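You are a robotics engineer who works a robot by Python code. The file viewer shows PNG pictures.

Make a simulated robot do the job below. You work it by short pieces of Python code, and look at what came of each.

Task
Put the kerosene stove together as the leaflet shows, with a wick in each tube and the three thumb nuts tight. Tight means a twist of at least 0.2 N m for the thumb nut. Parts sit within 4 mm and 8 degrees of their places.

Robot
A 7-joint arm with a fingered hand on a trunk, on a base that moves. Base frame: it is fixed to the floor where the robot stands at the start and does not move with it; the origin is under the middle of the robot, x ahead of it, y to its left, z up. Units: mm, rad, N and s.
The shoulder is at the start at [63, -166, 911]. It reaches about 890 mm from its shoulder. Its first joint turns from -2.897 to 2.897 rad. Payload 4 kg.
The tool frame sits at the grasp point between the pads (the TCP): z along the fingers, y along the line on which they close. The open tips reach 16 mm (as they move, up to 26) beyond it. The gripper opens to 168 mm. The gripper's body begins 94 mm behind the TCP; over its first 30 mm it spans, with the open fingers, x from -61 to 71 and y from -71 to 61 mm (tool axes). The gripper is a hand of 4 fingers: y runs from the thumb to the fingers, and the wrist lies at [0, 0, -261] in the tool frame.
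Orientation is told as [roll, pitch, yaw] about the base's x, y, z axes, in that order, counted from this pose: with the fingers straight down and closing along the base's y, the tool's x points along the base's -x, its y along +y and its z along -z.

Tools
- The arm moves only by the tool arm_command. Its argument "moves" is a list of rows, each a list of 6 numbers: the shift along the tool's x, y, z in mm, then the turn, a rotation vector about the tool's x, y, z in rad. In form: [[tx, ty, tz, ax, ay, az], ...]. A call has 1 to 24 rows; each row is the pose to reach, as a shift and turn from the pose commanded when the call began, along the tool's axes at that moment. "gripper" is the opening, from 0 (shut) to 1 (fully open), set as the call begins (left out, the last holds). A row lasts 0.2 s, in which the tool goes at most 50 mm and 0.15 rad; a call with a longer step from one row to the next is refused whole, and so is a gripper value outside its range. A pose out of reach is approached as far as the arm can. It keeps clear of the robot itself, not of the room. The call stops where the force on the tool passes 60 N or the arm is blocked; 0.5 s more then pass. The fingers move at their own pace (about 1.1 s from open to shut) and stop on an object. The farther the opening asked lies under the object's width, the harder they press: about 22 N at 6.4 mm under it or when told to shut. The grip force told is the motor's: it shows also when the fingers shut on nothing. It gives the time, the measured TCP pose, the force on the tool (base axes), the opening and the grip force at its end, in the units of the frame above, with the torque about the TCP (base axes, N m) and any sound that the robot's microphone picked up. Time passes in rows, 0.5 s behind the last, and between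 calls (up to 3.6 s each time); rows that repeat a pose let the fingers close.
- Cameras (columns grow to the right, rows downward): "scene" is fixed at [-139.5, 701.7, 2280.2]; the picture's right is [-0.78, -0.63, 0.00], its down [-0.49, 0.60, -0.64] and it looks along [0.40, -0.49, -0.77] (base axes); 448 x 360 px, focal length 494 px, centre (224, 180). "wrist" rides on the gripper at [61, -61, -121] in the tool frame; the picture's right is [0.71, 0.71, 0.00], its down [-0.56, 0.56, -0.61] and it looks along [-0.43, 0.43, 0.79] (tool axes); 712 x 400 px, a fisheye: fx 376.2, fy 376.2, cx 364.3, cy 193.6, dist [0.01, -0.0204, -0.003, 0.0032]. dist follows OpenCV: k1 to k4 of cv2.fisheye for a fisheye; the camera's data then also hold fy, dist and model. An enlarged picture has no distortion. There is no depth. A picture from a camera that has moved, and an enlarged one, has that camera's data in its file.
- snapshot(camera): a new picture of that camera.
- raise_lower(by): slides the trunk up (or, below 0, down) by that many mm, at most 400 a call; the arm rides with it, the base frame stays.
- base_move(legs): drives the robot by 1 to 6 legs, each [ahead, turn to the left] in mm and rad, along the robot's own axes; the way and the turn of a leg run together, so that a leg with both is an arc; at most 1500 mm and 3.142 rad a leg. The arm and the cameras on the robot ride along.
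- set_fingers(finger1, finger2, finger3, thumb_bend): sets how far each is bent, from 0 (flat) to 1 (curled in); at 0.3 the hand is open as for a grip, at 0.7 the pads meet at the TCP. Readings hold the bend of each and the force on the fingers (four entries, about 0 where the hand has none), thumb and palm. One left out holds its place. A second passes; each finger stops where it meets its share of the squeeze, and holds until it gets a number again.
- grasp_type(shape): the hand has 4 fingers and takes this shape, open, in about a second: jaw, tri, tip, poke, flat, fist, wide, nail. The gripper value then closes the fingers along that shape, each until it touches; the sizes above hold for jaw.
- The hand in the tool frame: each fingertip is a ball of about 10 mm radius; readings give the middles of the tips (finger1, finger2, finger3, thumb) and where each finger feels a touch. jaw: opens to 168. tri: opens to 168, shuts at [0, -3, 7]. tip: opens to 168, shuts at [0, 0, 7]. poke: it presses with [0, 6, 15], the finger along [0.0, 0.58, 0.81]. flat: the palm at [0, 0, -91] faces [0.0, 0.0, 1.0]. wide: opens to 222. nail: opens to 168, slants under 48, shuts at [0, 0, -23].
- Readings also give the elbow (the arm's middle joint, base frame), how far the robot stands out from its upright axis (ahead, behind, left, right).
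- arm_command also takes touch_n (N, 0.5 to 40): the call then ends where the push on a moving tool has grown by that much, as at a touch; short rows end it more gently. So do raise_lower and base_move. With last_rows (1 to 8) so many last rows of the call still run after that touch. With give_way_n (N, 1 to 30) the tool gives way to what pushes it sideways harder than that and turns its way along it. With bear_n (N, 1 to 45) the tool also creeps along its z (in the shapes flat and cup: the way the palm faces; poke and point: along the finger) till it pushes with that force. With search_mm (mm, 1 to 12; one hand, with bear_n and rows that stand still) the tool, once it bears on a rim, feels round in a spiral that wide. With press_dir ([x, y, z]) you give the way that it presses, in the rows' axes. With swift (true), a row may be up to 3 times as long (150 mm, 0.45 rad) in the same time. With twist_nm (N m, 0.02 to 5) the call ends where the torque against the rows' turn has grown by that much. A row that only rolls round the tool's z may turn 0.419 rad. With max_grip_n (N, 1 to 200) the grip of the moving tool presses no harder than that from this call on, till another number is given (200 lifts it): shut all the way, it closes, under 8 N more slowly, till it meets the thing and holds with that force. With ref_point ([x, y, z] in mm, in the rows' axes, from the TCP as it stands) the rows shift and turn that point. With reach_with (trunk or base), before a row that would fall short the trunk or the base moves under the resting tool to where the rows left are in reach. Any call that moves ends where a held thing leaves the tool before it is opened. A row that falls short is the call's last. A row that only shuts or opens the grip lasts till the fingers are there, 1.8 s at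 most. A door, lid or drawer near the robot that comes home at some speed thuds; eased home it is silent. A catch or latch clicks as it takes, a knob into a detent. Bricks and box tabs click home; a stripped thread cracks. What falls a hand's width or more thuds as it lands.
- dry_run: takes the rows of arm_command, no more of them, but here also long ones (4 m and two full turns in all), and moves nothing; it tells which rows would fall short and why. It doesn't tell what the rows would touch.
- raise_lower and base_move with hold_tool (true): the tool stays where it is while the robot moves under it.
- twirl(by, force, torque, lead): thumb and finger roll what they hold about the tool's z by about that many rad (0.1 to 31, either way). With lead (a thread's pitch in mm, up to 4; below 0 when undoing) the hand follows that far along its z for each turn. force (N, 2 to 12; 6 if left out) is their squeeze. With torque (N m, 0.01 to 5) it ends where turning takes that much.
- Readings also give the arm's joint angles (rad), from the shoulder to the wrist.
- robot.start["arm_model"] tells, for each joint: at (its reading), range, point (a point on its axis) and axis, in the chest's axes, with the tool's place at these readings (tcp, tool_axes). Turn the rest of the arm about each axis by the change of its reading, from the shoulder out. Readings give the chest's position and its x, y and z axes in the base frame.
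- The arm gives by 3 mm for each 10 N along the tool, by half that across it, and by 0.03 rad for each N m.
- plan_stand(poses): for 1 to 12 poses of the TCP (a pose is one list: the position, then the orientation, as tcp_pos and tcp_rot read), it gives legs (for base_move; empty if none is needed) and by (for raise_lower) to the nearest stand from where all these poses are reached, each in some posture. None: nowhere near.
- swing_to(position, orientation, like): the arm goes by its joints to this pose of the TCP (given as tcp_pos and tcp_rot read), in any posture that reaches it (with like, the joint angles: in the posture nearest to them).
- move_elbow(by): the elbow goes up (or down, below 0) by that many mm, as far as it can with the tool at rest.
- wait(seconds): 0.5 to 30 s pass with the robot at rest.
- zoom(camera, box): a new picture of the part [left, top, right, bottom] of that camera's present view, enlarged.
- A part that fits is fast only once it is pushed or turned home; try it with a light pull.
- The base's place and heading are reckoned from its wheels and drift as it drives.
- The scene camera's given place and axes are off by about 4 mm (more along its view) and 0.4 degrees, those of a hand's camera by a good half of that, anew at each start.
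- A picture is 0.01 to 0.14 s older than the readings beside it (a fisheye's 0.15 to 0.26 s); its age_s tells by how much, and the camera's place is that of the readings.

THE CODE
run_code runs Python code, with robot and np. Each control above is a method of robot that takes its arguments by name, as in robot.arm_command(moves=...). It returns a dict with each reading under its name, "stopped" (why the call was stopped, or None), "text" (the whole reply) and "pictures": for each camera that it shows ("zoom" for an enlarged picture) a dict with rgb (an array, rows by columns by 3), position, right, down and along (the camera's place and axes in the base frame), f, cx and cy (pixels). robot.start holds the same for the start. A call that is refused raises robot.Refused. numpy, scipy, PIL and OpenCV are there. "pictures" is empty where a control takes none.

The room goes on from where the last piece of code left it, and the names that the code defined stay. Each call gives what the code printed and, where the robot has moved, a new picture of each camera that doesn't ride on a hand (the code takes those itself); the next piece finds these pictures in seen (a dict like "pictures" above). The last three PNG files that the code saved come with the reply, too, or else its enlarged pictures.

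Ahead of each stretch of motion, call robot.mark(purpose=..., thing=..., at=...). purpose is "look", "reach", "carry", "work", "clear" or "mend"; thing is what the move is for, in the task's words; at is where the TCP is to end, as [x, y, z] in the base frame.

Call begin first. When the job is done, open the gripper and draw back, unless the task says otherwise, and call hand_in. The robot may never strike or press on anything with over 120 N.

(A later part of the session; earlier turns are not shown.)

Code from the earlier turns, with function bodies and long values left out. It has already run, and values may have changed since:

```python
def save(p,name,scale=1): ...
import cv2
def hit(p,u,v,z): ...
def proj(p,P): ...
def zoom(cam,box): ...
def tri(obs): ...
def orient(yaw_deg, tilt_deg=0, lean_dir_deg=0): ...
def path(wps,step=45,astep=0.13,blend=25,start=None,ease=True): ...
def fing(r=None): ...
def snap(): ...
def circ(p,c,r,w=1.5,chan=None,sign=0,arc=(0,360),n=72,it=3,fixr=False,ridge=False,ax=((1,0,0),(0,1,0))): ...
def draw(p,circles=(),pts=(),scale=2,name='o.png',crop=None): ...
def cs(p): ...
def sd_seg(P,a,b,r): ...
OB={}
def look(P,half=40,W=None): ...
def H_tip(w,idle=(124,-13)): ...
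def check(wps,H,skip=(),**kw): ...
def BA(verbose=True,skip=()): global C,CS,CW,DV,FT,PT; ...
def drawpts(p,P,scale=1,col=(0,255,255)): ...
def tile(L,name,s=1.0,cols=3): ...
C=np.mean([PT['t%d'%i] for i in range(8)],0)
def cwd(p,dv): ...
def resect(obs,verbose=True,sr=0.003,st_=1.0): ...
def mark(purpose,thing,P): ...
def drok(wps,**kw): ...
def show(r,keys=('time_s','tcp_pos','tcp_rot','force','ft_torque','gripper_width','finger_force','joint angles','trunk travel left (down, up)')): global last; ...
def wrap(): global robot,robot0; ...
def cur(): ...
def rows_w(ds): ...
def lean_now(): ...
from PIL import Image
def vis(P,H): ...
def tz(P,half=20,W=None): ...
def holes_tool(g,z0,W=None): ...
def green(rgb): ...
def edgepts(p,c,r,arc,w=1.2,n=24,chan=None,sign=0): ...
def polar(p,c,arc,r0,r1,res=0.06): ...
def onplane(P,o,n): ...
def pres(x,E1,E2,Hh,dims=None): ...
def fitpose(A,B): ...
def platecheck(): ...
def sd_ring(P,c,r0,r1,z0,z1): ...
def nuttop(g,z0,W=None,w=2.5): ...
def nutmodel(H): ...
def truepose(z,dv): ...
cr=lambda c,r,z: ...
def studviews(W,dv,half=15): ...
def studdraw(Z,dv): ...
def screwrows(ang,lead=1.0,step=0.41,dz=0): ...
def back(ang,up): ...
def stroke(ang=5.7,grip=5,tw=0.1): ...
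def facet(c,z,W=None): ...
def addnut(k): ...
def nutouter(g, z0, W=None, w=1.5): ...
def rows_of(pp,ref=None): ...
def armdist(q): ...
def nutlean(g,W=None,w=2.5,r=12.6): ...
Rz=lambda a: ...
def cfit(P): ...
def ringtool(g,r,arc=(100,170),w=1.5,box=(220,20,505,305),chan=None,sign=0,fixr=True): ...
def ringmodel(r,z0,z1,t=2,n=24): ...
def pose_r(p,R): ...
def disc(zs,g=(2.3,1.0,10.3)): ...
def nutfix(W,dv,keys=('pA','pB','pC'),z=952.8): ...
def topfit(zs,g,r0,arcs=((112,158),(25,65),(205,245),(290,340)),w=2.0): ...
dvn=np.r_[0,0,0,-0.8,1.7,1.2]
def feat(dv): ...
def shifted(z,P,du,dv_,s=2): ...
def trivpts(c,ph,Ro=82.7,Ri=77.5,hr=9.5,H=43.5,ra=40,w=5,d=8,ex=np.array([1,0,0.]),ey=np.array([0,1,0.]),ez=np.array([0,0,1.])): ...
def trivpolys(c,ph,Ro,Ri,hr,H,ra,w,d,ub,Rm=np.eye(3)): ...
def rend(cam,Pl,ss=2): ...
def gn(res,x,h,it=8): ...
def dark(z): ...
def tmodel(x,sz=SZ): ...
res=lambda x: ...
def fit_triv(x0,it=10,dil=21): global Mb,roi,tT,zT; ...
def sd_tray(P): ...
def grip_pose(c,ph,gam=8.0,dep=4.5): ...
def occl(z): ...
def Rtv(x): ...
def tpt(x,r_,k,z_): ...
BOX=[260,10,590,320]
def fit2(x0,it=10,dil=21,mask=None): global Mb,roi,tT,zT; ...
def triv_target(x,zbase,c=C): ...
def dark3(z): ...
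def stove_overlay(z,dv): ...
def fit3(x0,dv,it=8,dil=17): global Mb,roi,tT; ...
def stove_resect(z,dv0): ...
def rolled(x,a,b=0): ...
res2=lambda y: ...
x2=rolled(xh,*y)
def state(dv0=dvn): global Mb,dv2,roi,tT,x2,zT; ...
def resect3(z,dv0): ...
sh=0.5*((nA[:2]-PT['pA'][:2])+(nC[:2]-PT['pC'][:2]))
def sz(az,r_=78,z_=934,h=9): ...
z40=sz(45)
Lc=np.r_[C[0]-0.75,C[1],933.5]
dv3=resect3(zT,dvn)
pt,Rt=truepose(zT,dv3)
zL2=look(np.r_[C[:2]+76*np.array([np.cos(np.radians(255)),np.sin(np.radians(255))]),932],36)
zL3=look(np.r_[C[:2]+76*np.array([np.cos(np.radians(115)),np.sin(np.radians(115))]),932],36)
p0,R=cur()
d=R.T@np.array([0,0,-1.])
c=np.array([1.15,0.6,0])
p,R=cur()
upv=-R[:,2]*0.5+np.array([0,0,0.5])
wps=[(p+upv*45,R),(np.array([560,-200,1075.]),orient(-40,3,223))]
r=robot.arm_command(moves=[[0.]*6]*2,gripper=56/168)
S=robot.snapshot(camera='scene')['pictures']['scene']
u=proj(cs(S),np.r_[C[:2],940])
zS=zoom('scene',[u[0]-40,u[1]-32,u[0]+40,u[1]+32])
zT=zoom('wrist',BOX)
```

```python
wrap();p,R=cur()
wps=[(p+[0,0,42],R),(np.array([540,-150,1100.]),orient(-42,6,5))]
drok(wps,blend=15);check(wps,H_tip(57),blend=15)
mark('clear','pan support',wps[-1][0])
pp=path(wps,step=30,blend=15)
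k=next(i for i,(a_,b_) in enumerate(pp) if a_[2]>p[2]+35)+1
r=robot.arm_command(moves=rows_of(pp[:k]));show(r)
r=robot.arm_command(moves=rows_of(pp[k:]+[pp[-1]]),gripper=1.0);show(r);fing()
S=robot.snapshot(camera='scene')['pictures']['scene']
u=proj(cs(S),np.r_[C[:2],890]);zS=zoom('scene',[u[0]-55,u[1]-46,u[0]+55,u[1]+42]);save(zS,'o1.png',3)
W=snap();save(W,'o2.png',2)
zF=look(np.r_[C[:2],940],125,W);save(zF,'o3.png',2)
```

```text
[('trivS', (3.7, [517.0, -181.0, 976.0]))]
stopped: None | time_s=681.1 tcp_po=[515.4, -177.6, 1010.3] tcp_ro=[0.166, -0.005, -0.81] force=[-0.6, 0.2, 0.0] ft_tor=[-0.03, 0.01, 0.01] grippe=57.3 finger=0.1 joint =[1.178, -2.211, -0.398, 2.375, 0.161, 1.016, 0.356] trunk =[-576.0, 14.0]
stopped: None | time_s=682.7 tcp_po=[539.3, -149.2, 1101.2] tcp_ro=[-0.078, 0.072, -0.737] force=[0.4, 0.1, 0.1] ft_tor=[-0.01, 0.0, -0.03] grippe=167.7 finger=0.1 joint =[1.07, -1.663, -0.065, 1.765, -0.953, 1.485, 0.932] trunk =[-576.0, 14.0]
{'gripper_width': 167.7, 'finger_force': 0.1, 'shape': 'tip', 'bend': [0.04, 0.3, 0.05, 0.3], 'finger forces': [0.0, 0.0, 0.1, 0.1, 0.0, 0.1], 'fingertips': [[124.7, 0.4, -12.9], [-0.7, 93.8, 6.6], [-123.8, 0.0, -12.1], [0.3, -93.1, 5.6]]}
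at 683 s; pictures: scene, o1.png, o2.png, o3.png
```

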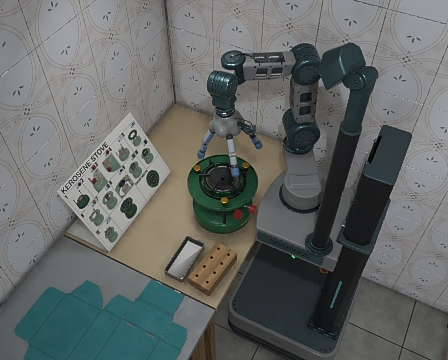

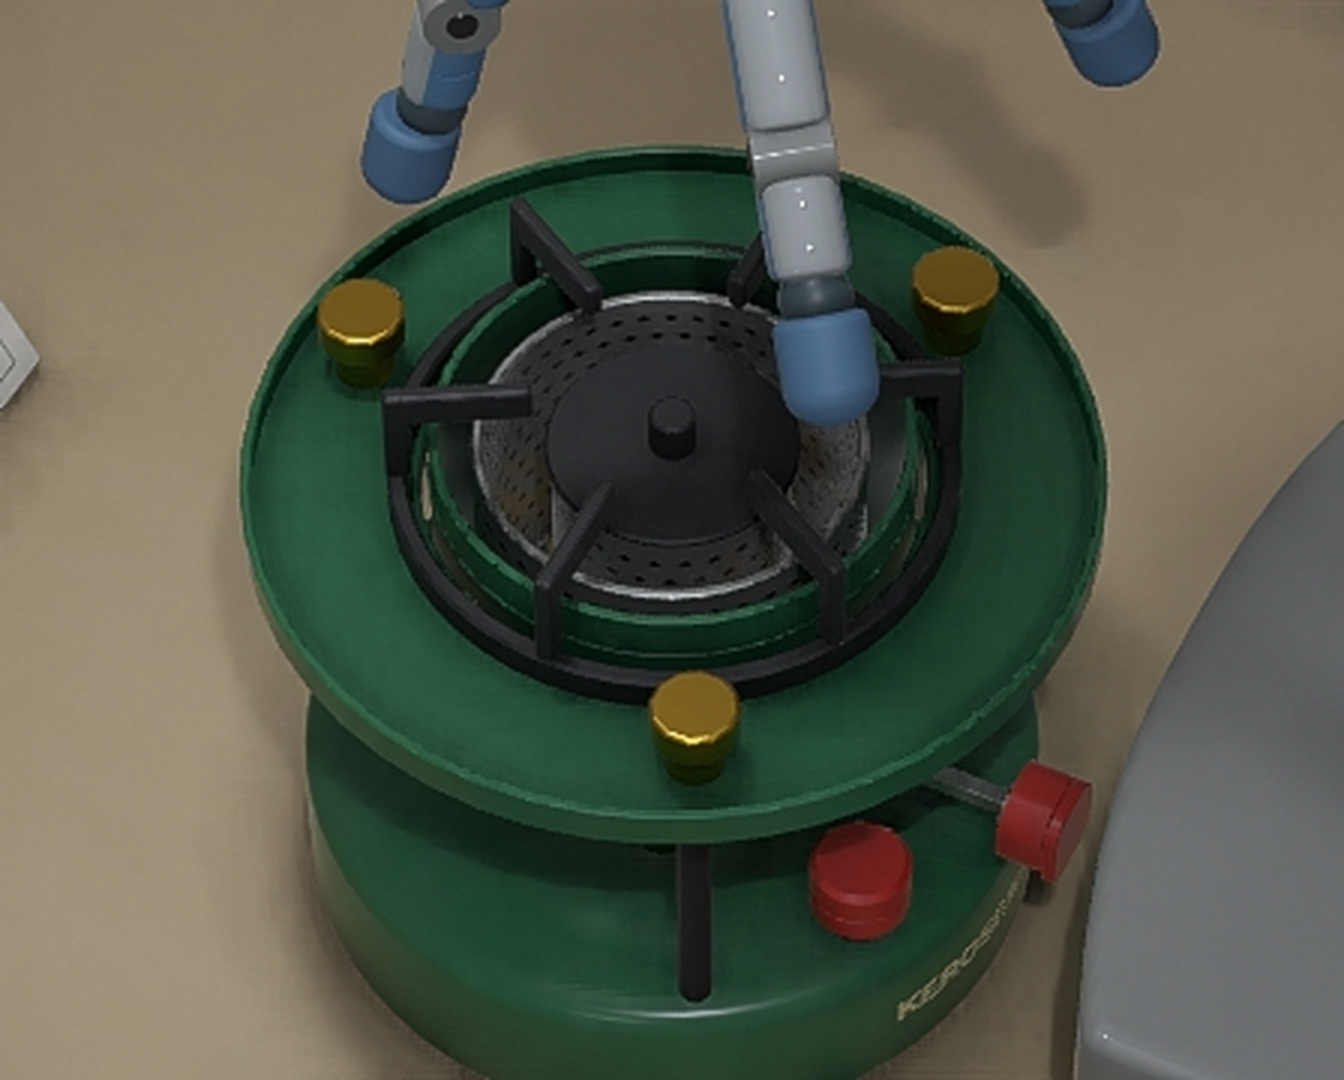

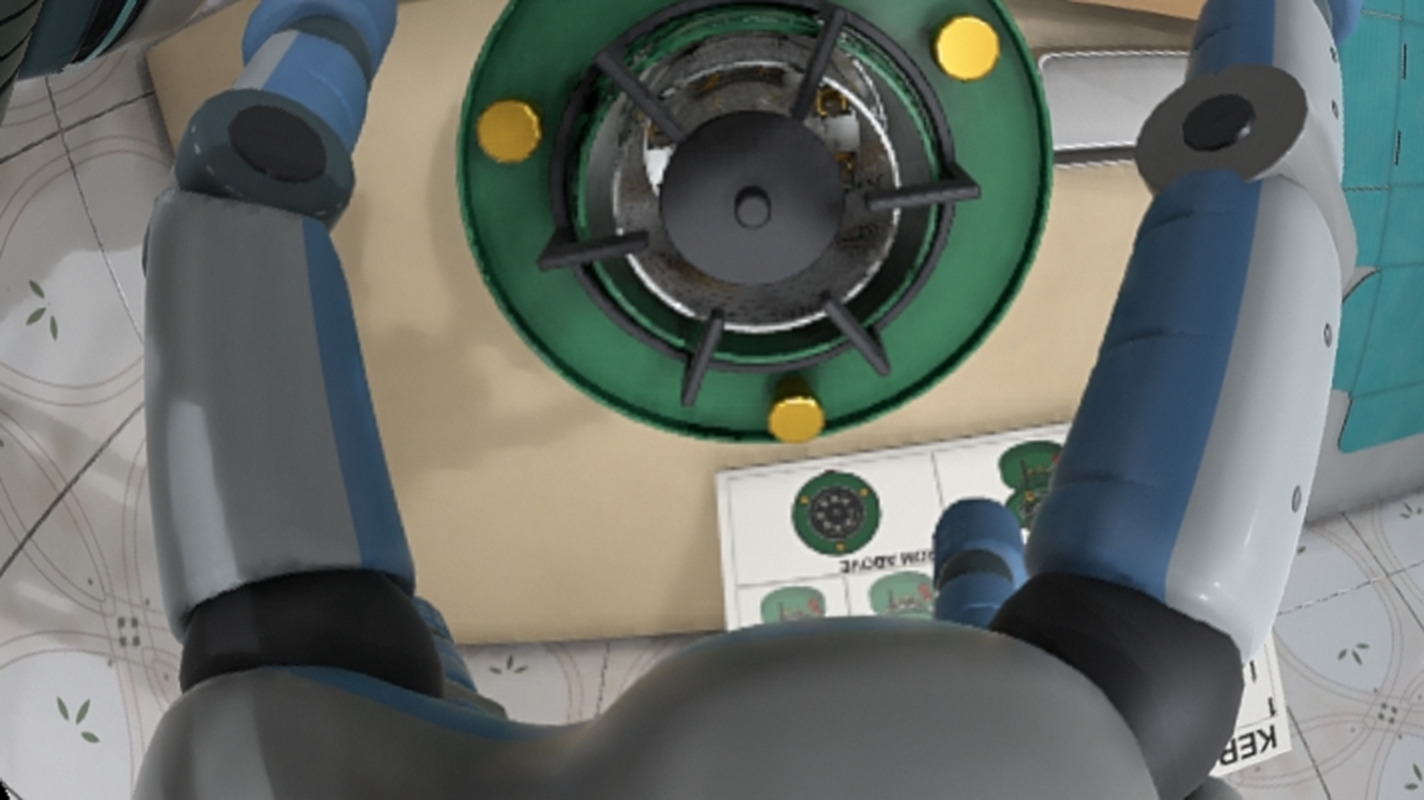

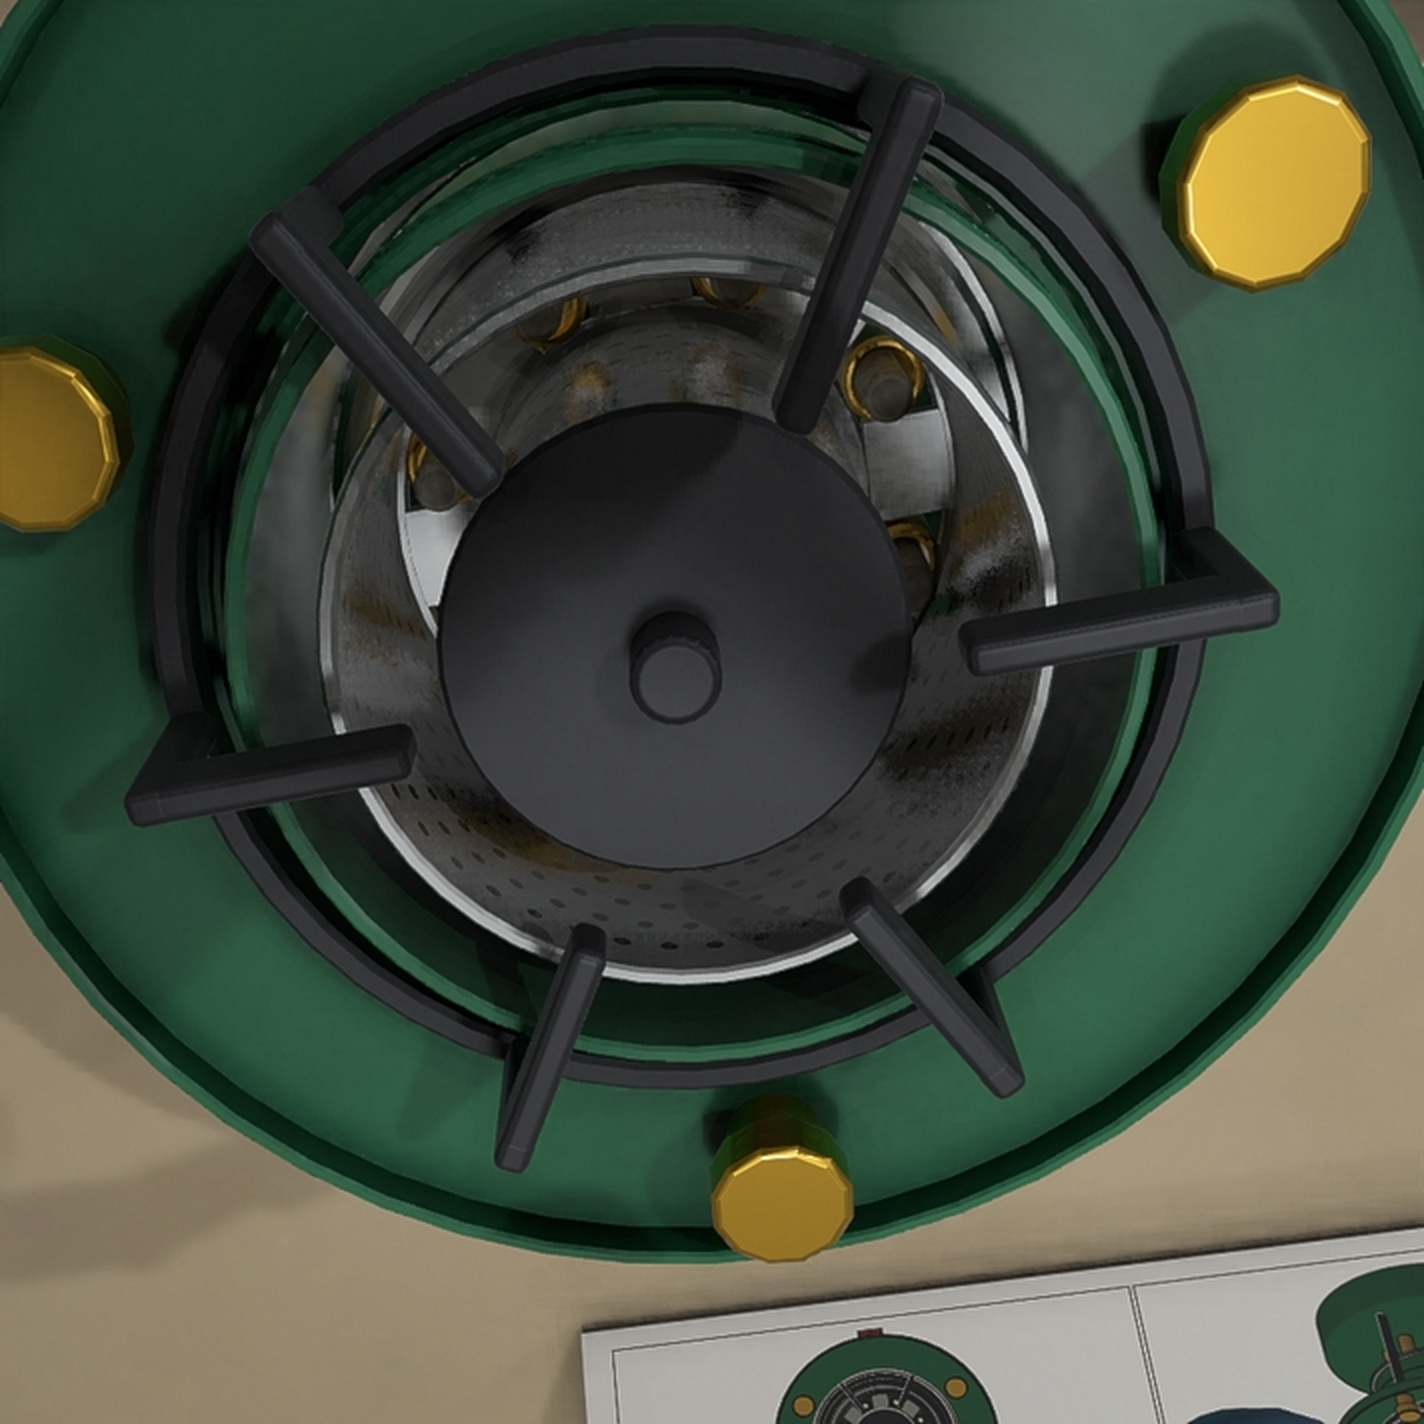

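```python
ob=[(zF,np.r_[PT['pA'][:2],953.2],782/2,1203/2,1),(zF,np.r_[PT['pC'][:2],953.2],1275/2,183/2,1)]
zB_=look(np.r_[PT['pB'][:2],953.2],25,W);g,r0,m=topfit(cwd(zB_,dvn),np.r_[PT['pB'][:2],953.2],12.6,w=2.5);uB=proj(cwd(zB_,dvn),g);ob.append((zB_,np.r_[PT['pB'][:2],953.2],uB[0],uB[1],4))
dvF=resect(ob,sr=0.005,st_=3);cF=cwd(zF,dvF)
print('sleeve',circ(cF,np.r_[C[:2],947.3],56,w=1.6,arc=(-90,110))[0][:2]-C[:2],'spreader',circ(cF,[560.3,-137.7,943.5],36.7,w=1.6)[0][:2]-C[:2],'drum',circ(cF,np.r_[C[:2],952],69.7,w=1.2,arc=(-100,110),chan=(-1,2,-1),sign=-1)[0][:2]-C[:2])
oo=[(258,232),(925,92),(1277,610),(1016,1090),(511,1168),(130,808)]
so=[(961,369),None,None,(517,205),(384,397),None]
cS_=cs(zS);cS_['position']=cS_['position']-np.r_[sh,0]
for w_,s_ in(((258,232),(961,369)),((511,1168),(517,204)),((1016,1090),(385,397)),((1277,610),(543,582)),((925,92),(840,572))):
    X,e=tri([(cF,w_[0]/2,w_[1]/2),(cS_,s_[0]/3,s_[1]/3)]);print(X.round(1),e,round(np.degrees(np.arctan2(X[1]-C[1],X[0]-C[0]))%60,1))
for H_ in(971,):
    P=np.array([hit(cF,u/2,v/2,H_) for u,v in oo]);c0,r0=cfit(P);print('support',c0[:2]-C[:2],r0,(np.degrees(np.arctan2(P[:,1]-c0[1],P[:,0]-c0[0]))%60).round(1))
u=proj(cs(S),[440,-145,840]);zK=cs(zoom('scene',[u[0]-22,u[1]-18,u[0]+22,u[1]+18]));zK['position']=zK['position']-np.r_[sh,0]
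draw(zK,[],[PT['sp'],PT['neck']],2.5,'o1.png')
zA=zoom('scene',[40,80,320,304]);save(zA,'o2.png',3)
s0=robot.start['pictures']['scene'];Image.fromarray(cv2.resize(s0['rgb'][80:304,40:320],(1344,1075),interpolation=cv2.INTER_CUBIC)).save('o3.png')
```

```text
resect [ 0.8 -2.5  1.5] [0.18 0.71 1.39] res 0.6
sleeve [ 0.86 -0.1 ] spreader [ 0.73 -2.02] drum [-0.39  0.17]
[ 501.2 -194.5  969.2] [0.1, 0.1] 45.2
[ 638.4 -159.7  971.9] [0.8, 0.8] 42.9
[618.6 -79.8 973.1] [0.6, 0.6] 43.5
[540.3 -57.2 974.3] [0.3, 0.3] 44.0
[ 481.  -113.5  971.9] [0.5, 0.5] 44.4
support [ 0.89 -1.01] 82.80353526114261 [44.  43.5 43.3 43.8 43.6 43. ]
at 683 s; pictures: o1.png, o2.png, o3.png
```

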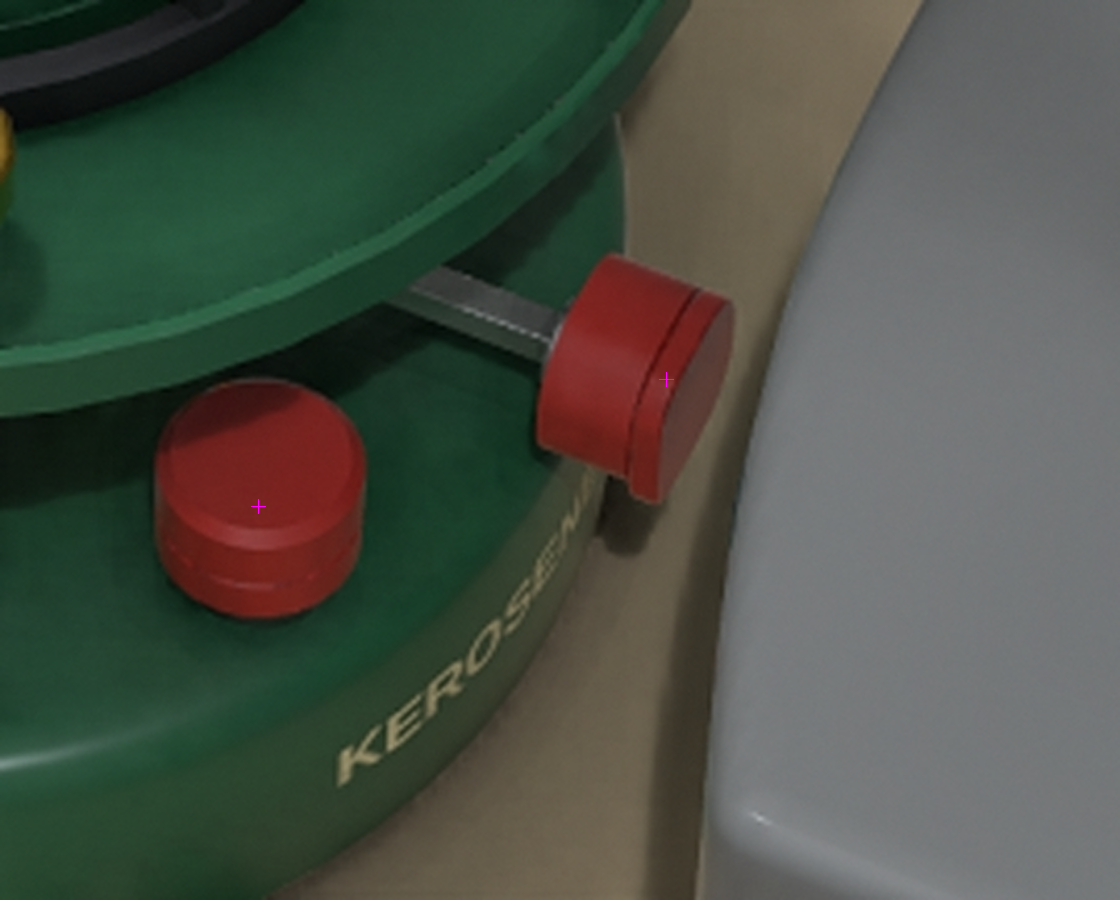

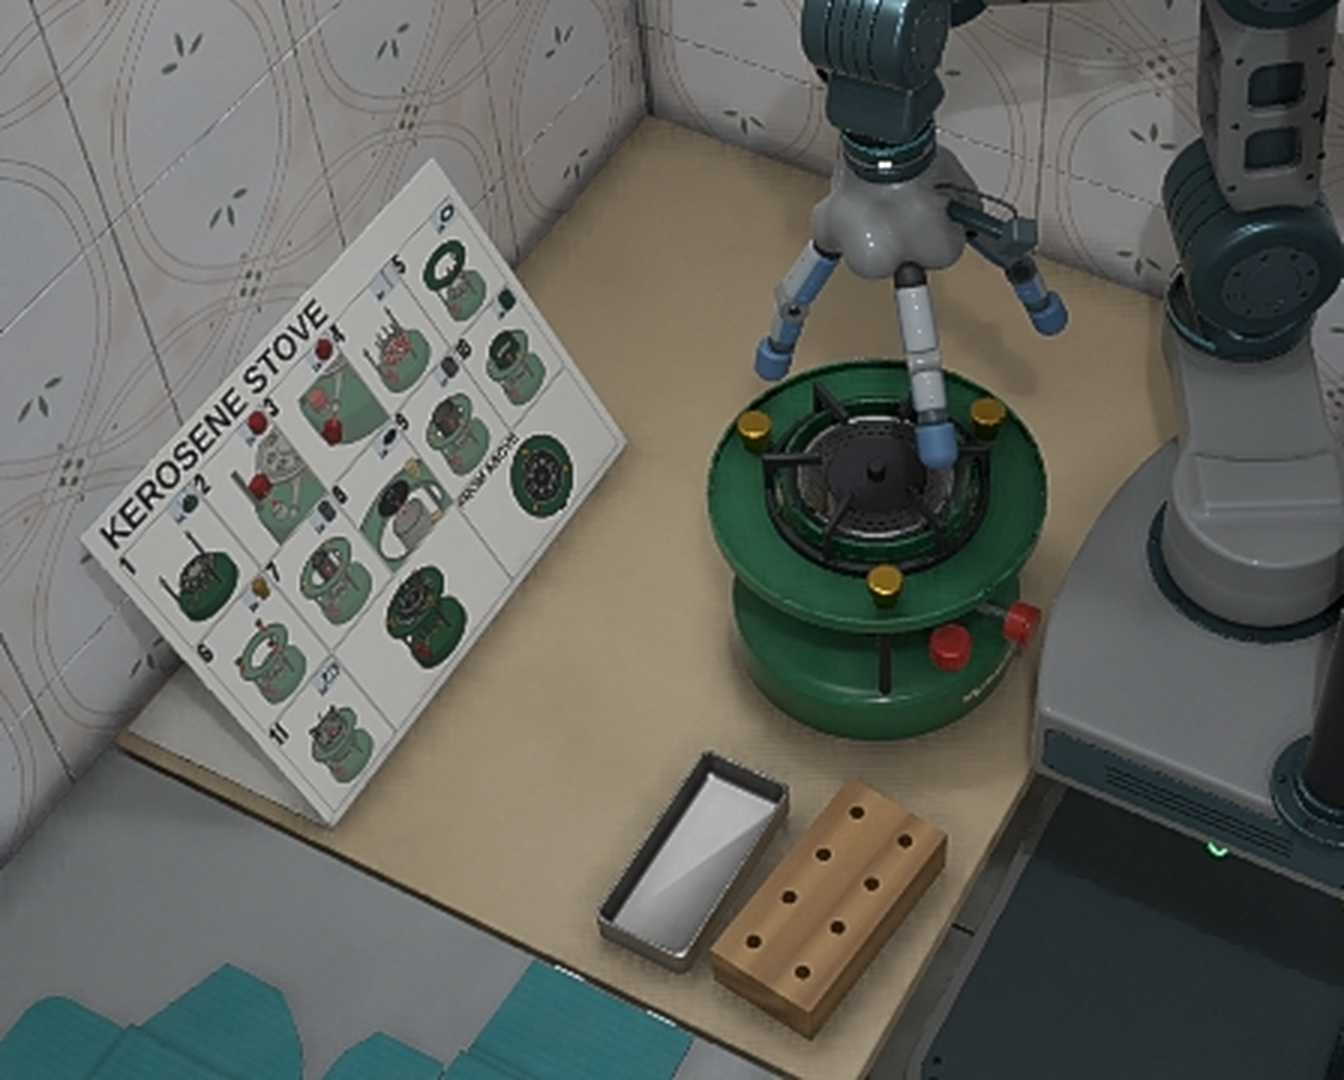

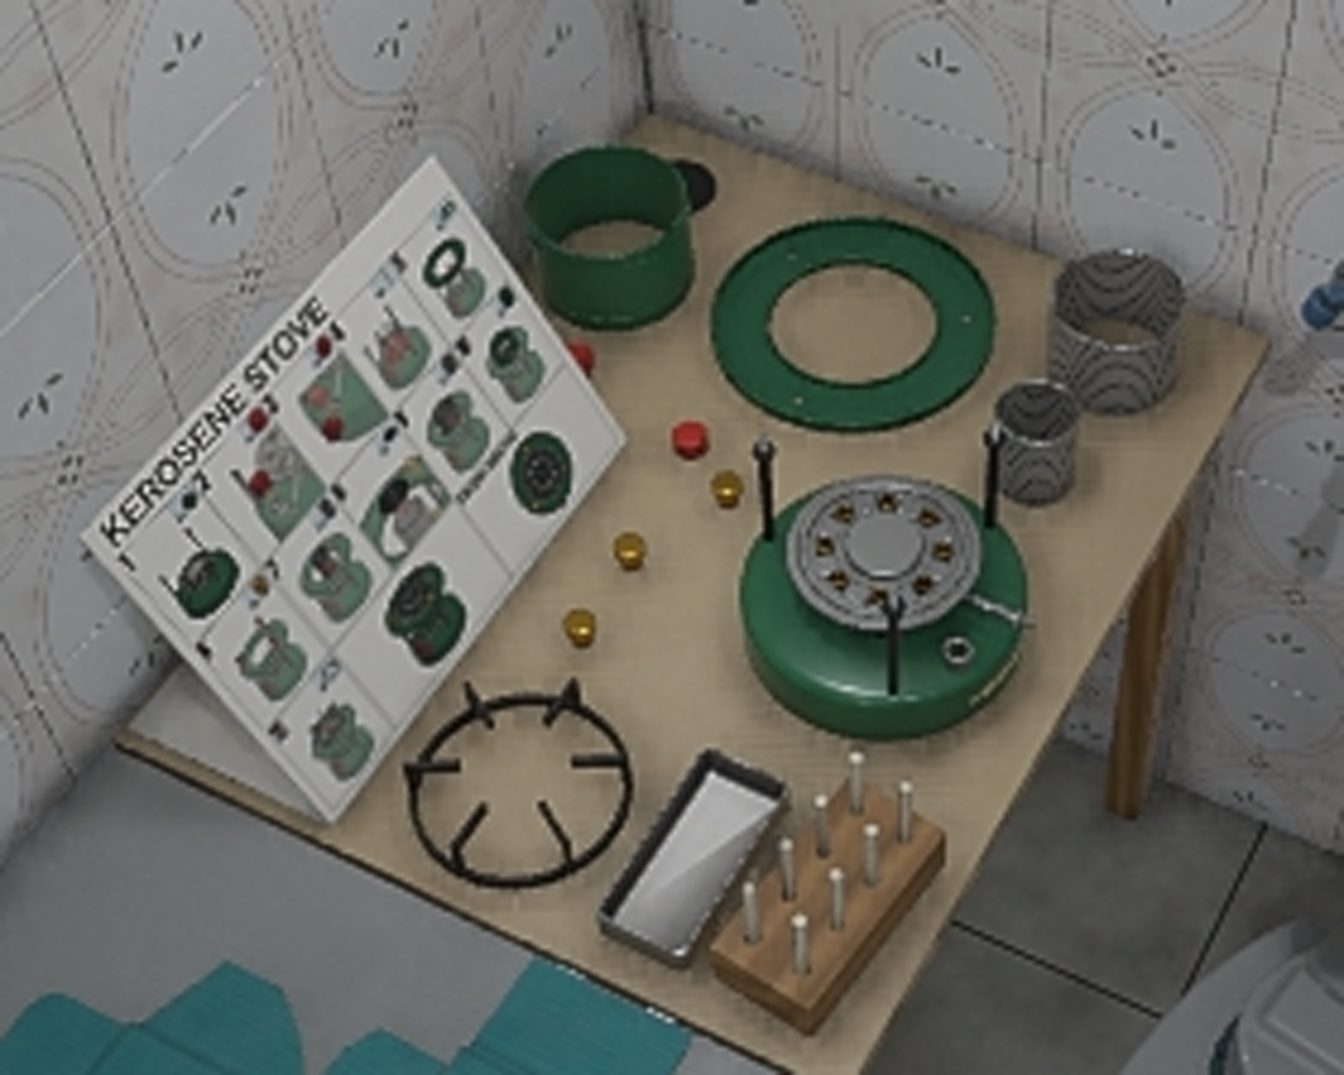

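```python
L=[]
for az in (95,125,150,185,245,275):
    z_=look(np.r_[C[:2]+77*np.array([np.cos(np.radians(az)),np.sin(np.radians(az))]),935],24,W);L.append(np.clip((z_['rgb']/255.)**0.65*255,0,255).astype(np.uint8))
tile(L,'o1.png',0.7,3)
cS2=cs(zoom('scene',[*(proj(cs(S),np.r_[C[:2],945])-[30,24]),*(proj(cs(S),np.r_[C[:2],945])+[30,24])]));cS2['position']=cS2['position']-np.r_[sh,0]
Image.fromarray(drawpts(cS2,trivpts(np.r_[C[0]+0.6,C[1]-1.0,929.3],43.6,83,77.3,8,42.2,41,5,9.5),3)).save('o2.png')
Image.fromarray(drawpts(cF,trivpts(np.r_[C[0]+0.6,C[1]-1.0,929.3],43.6,83,77.3,8,42.2,41,5,9.5),2)).save('o3.png')
```

```text
at 683 s; pictures: o1.png, o2.png, o3.png
```

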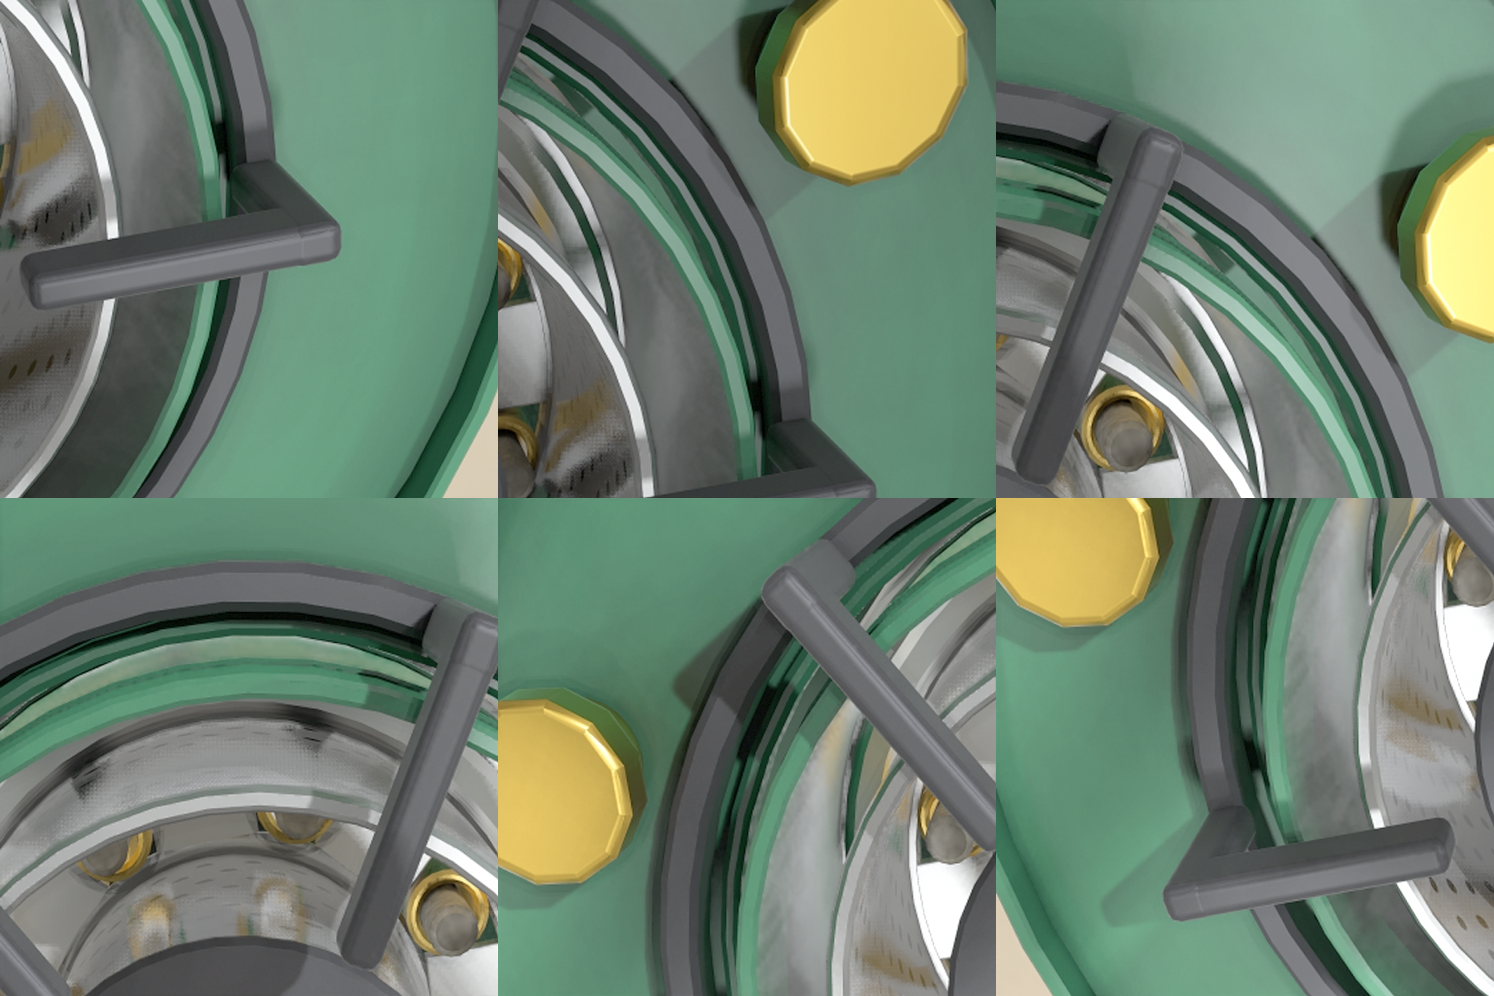

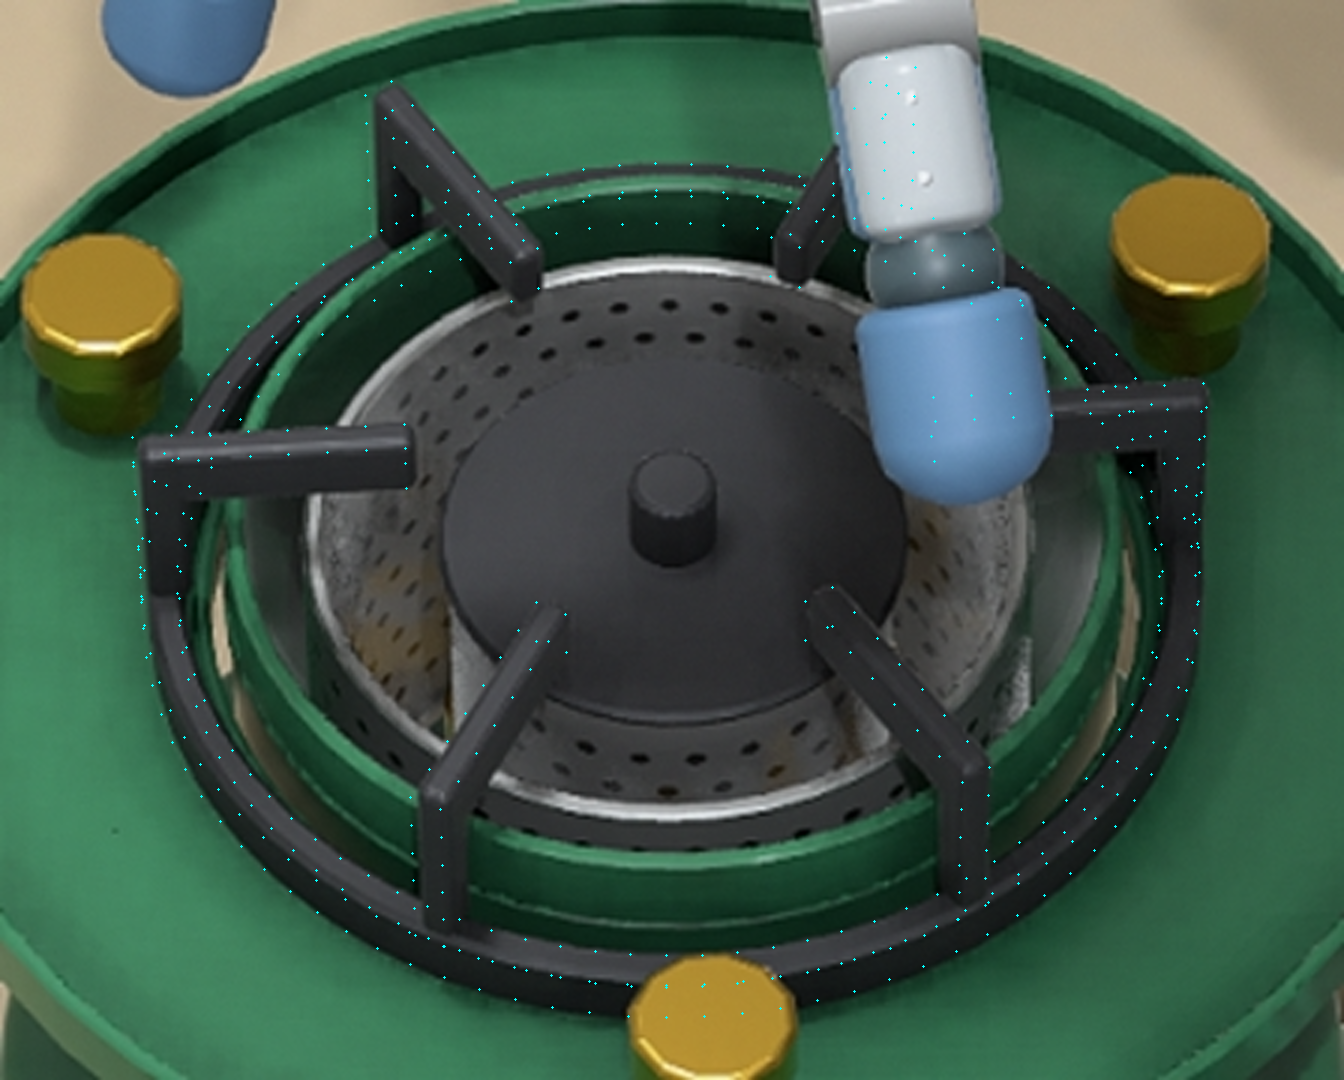

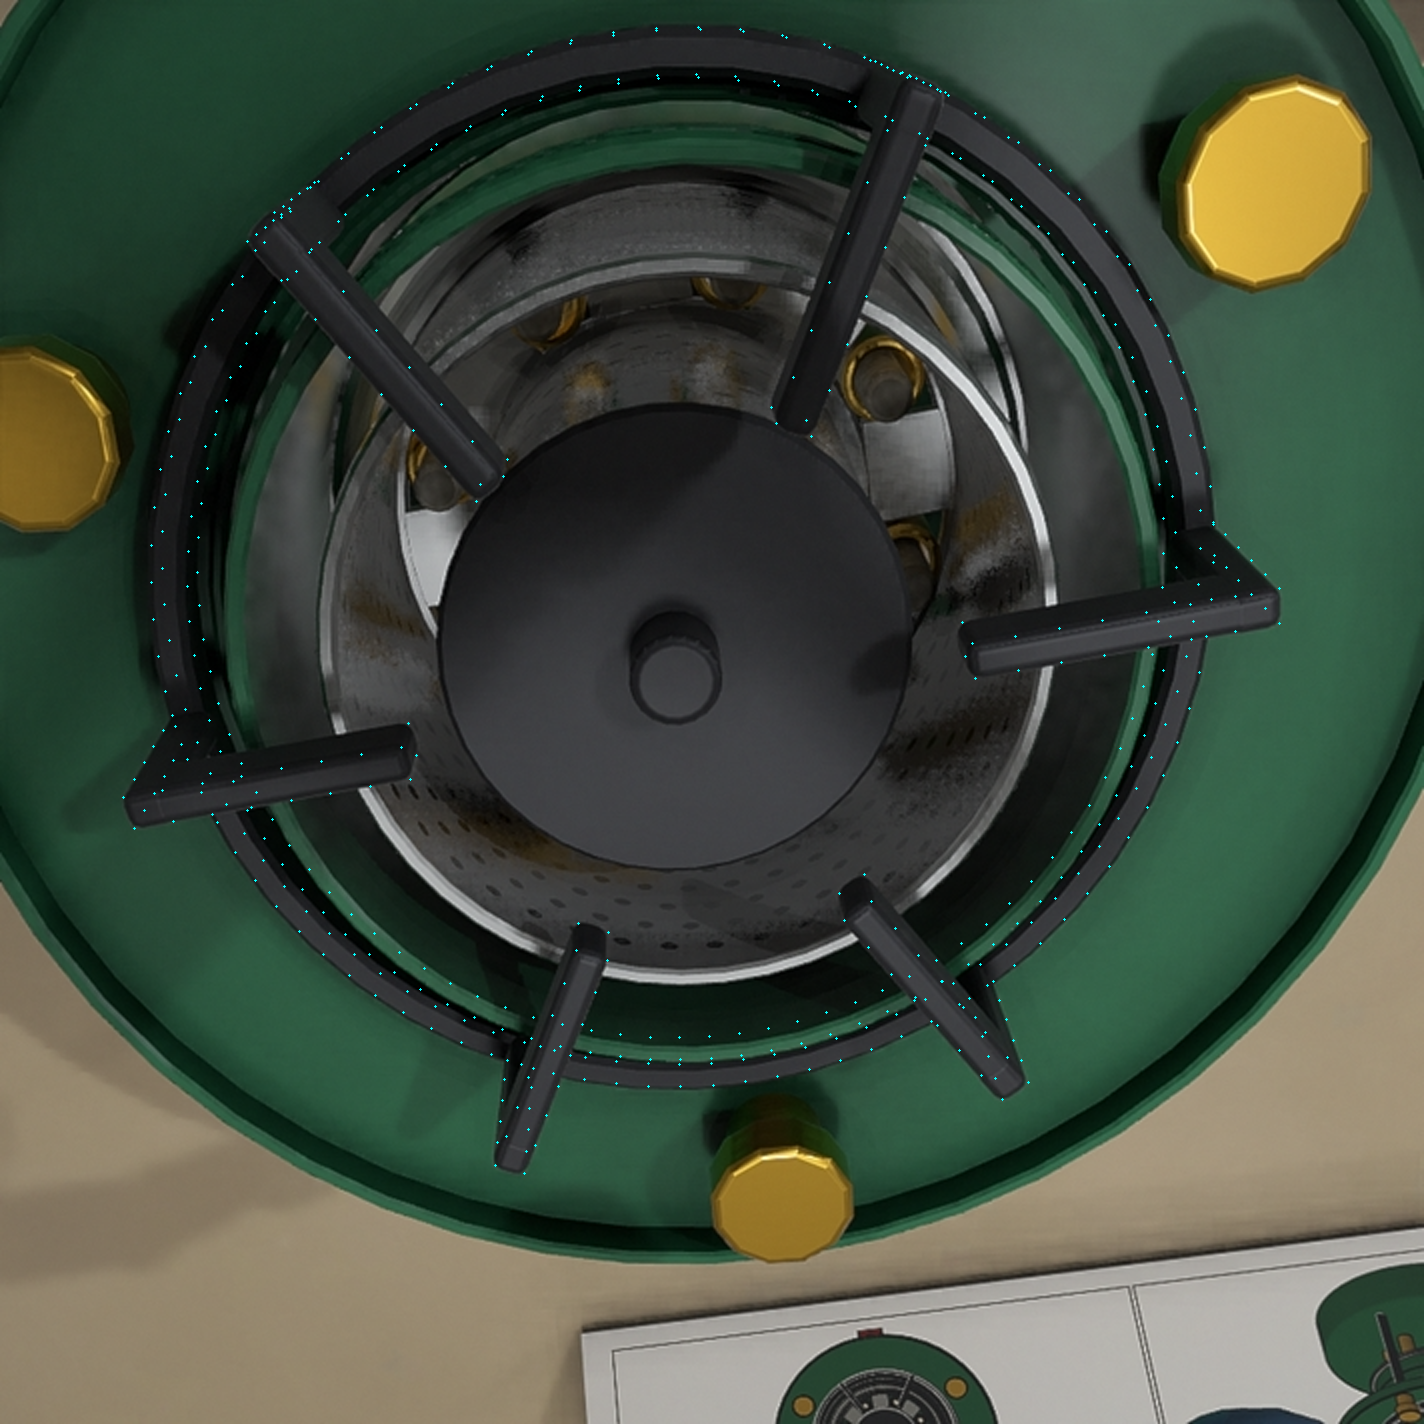

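Request:
hand_in()

```text
Handed in.
```

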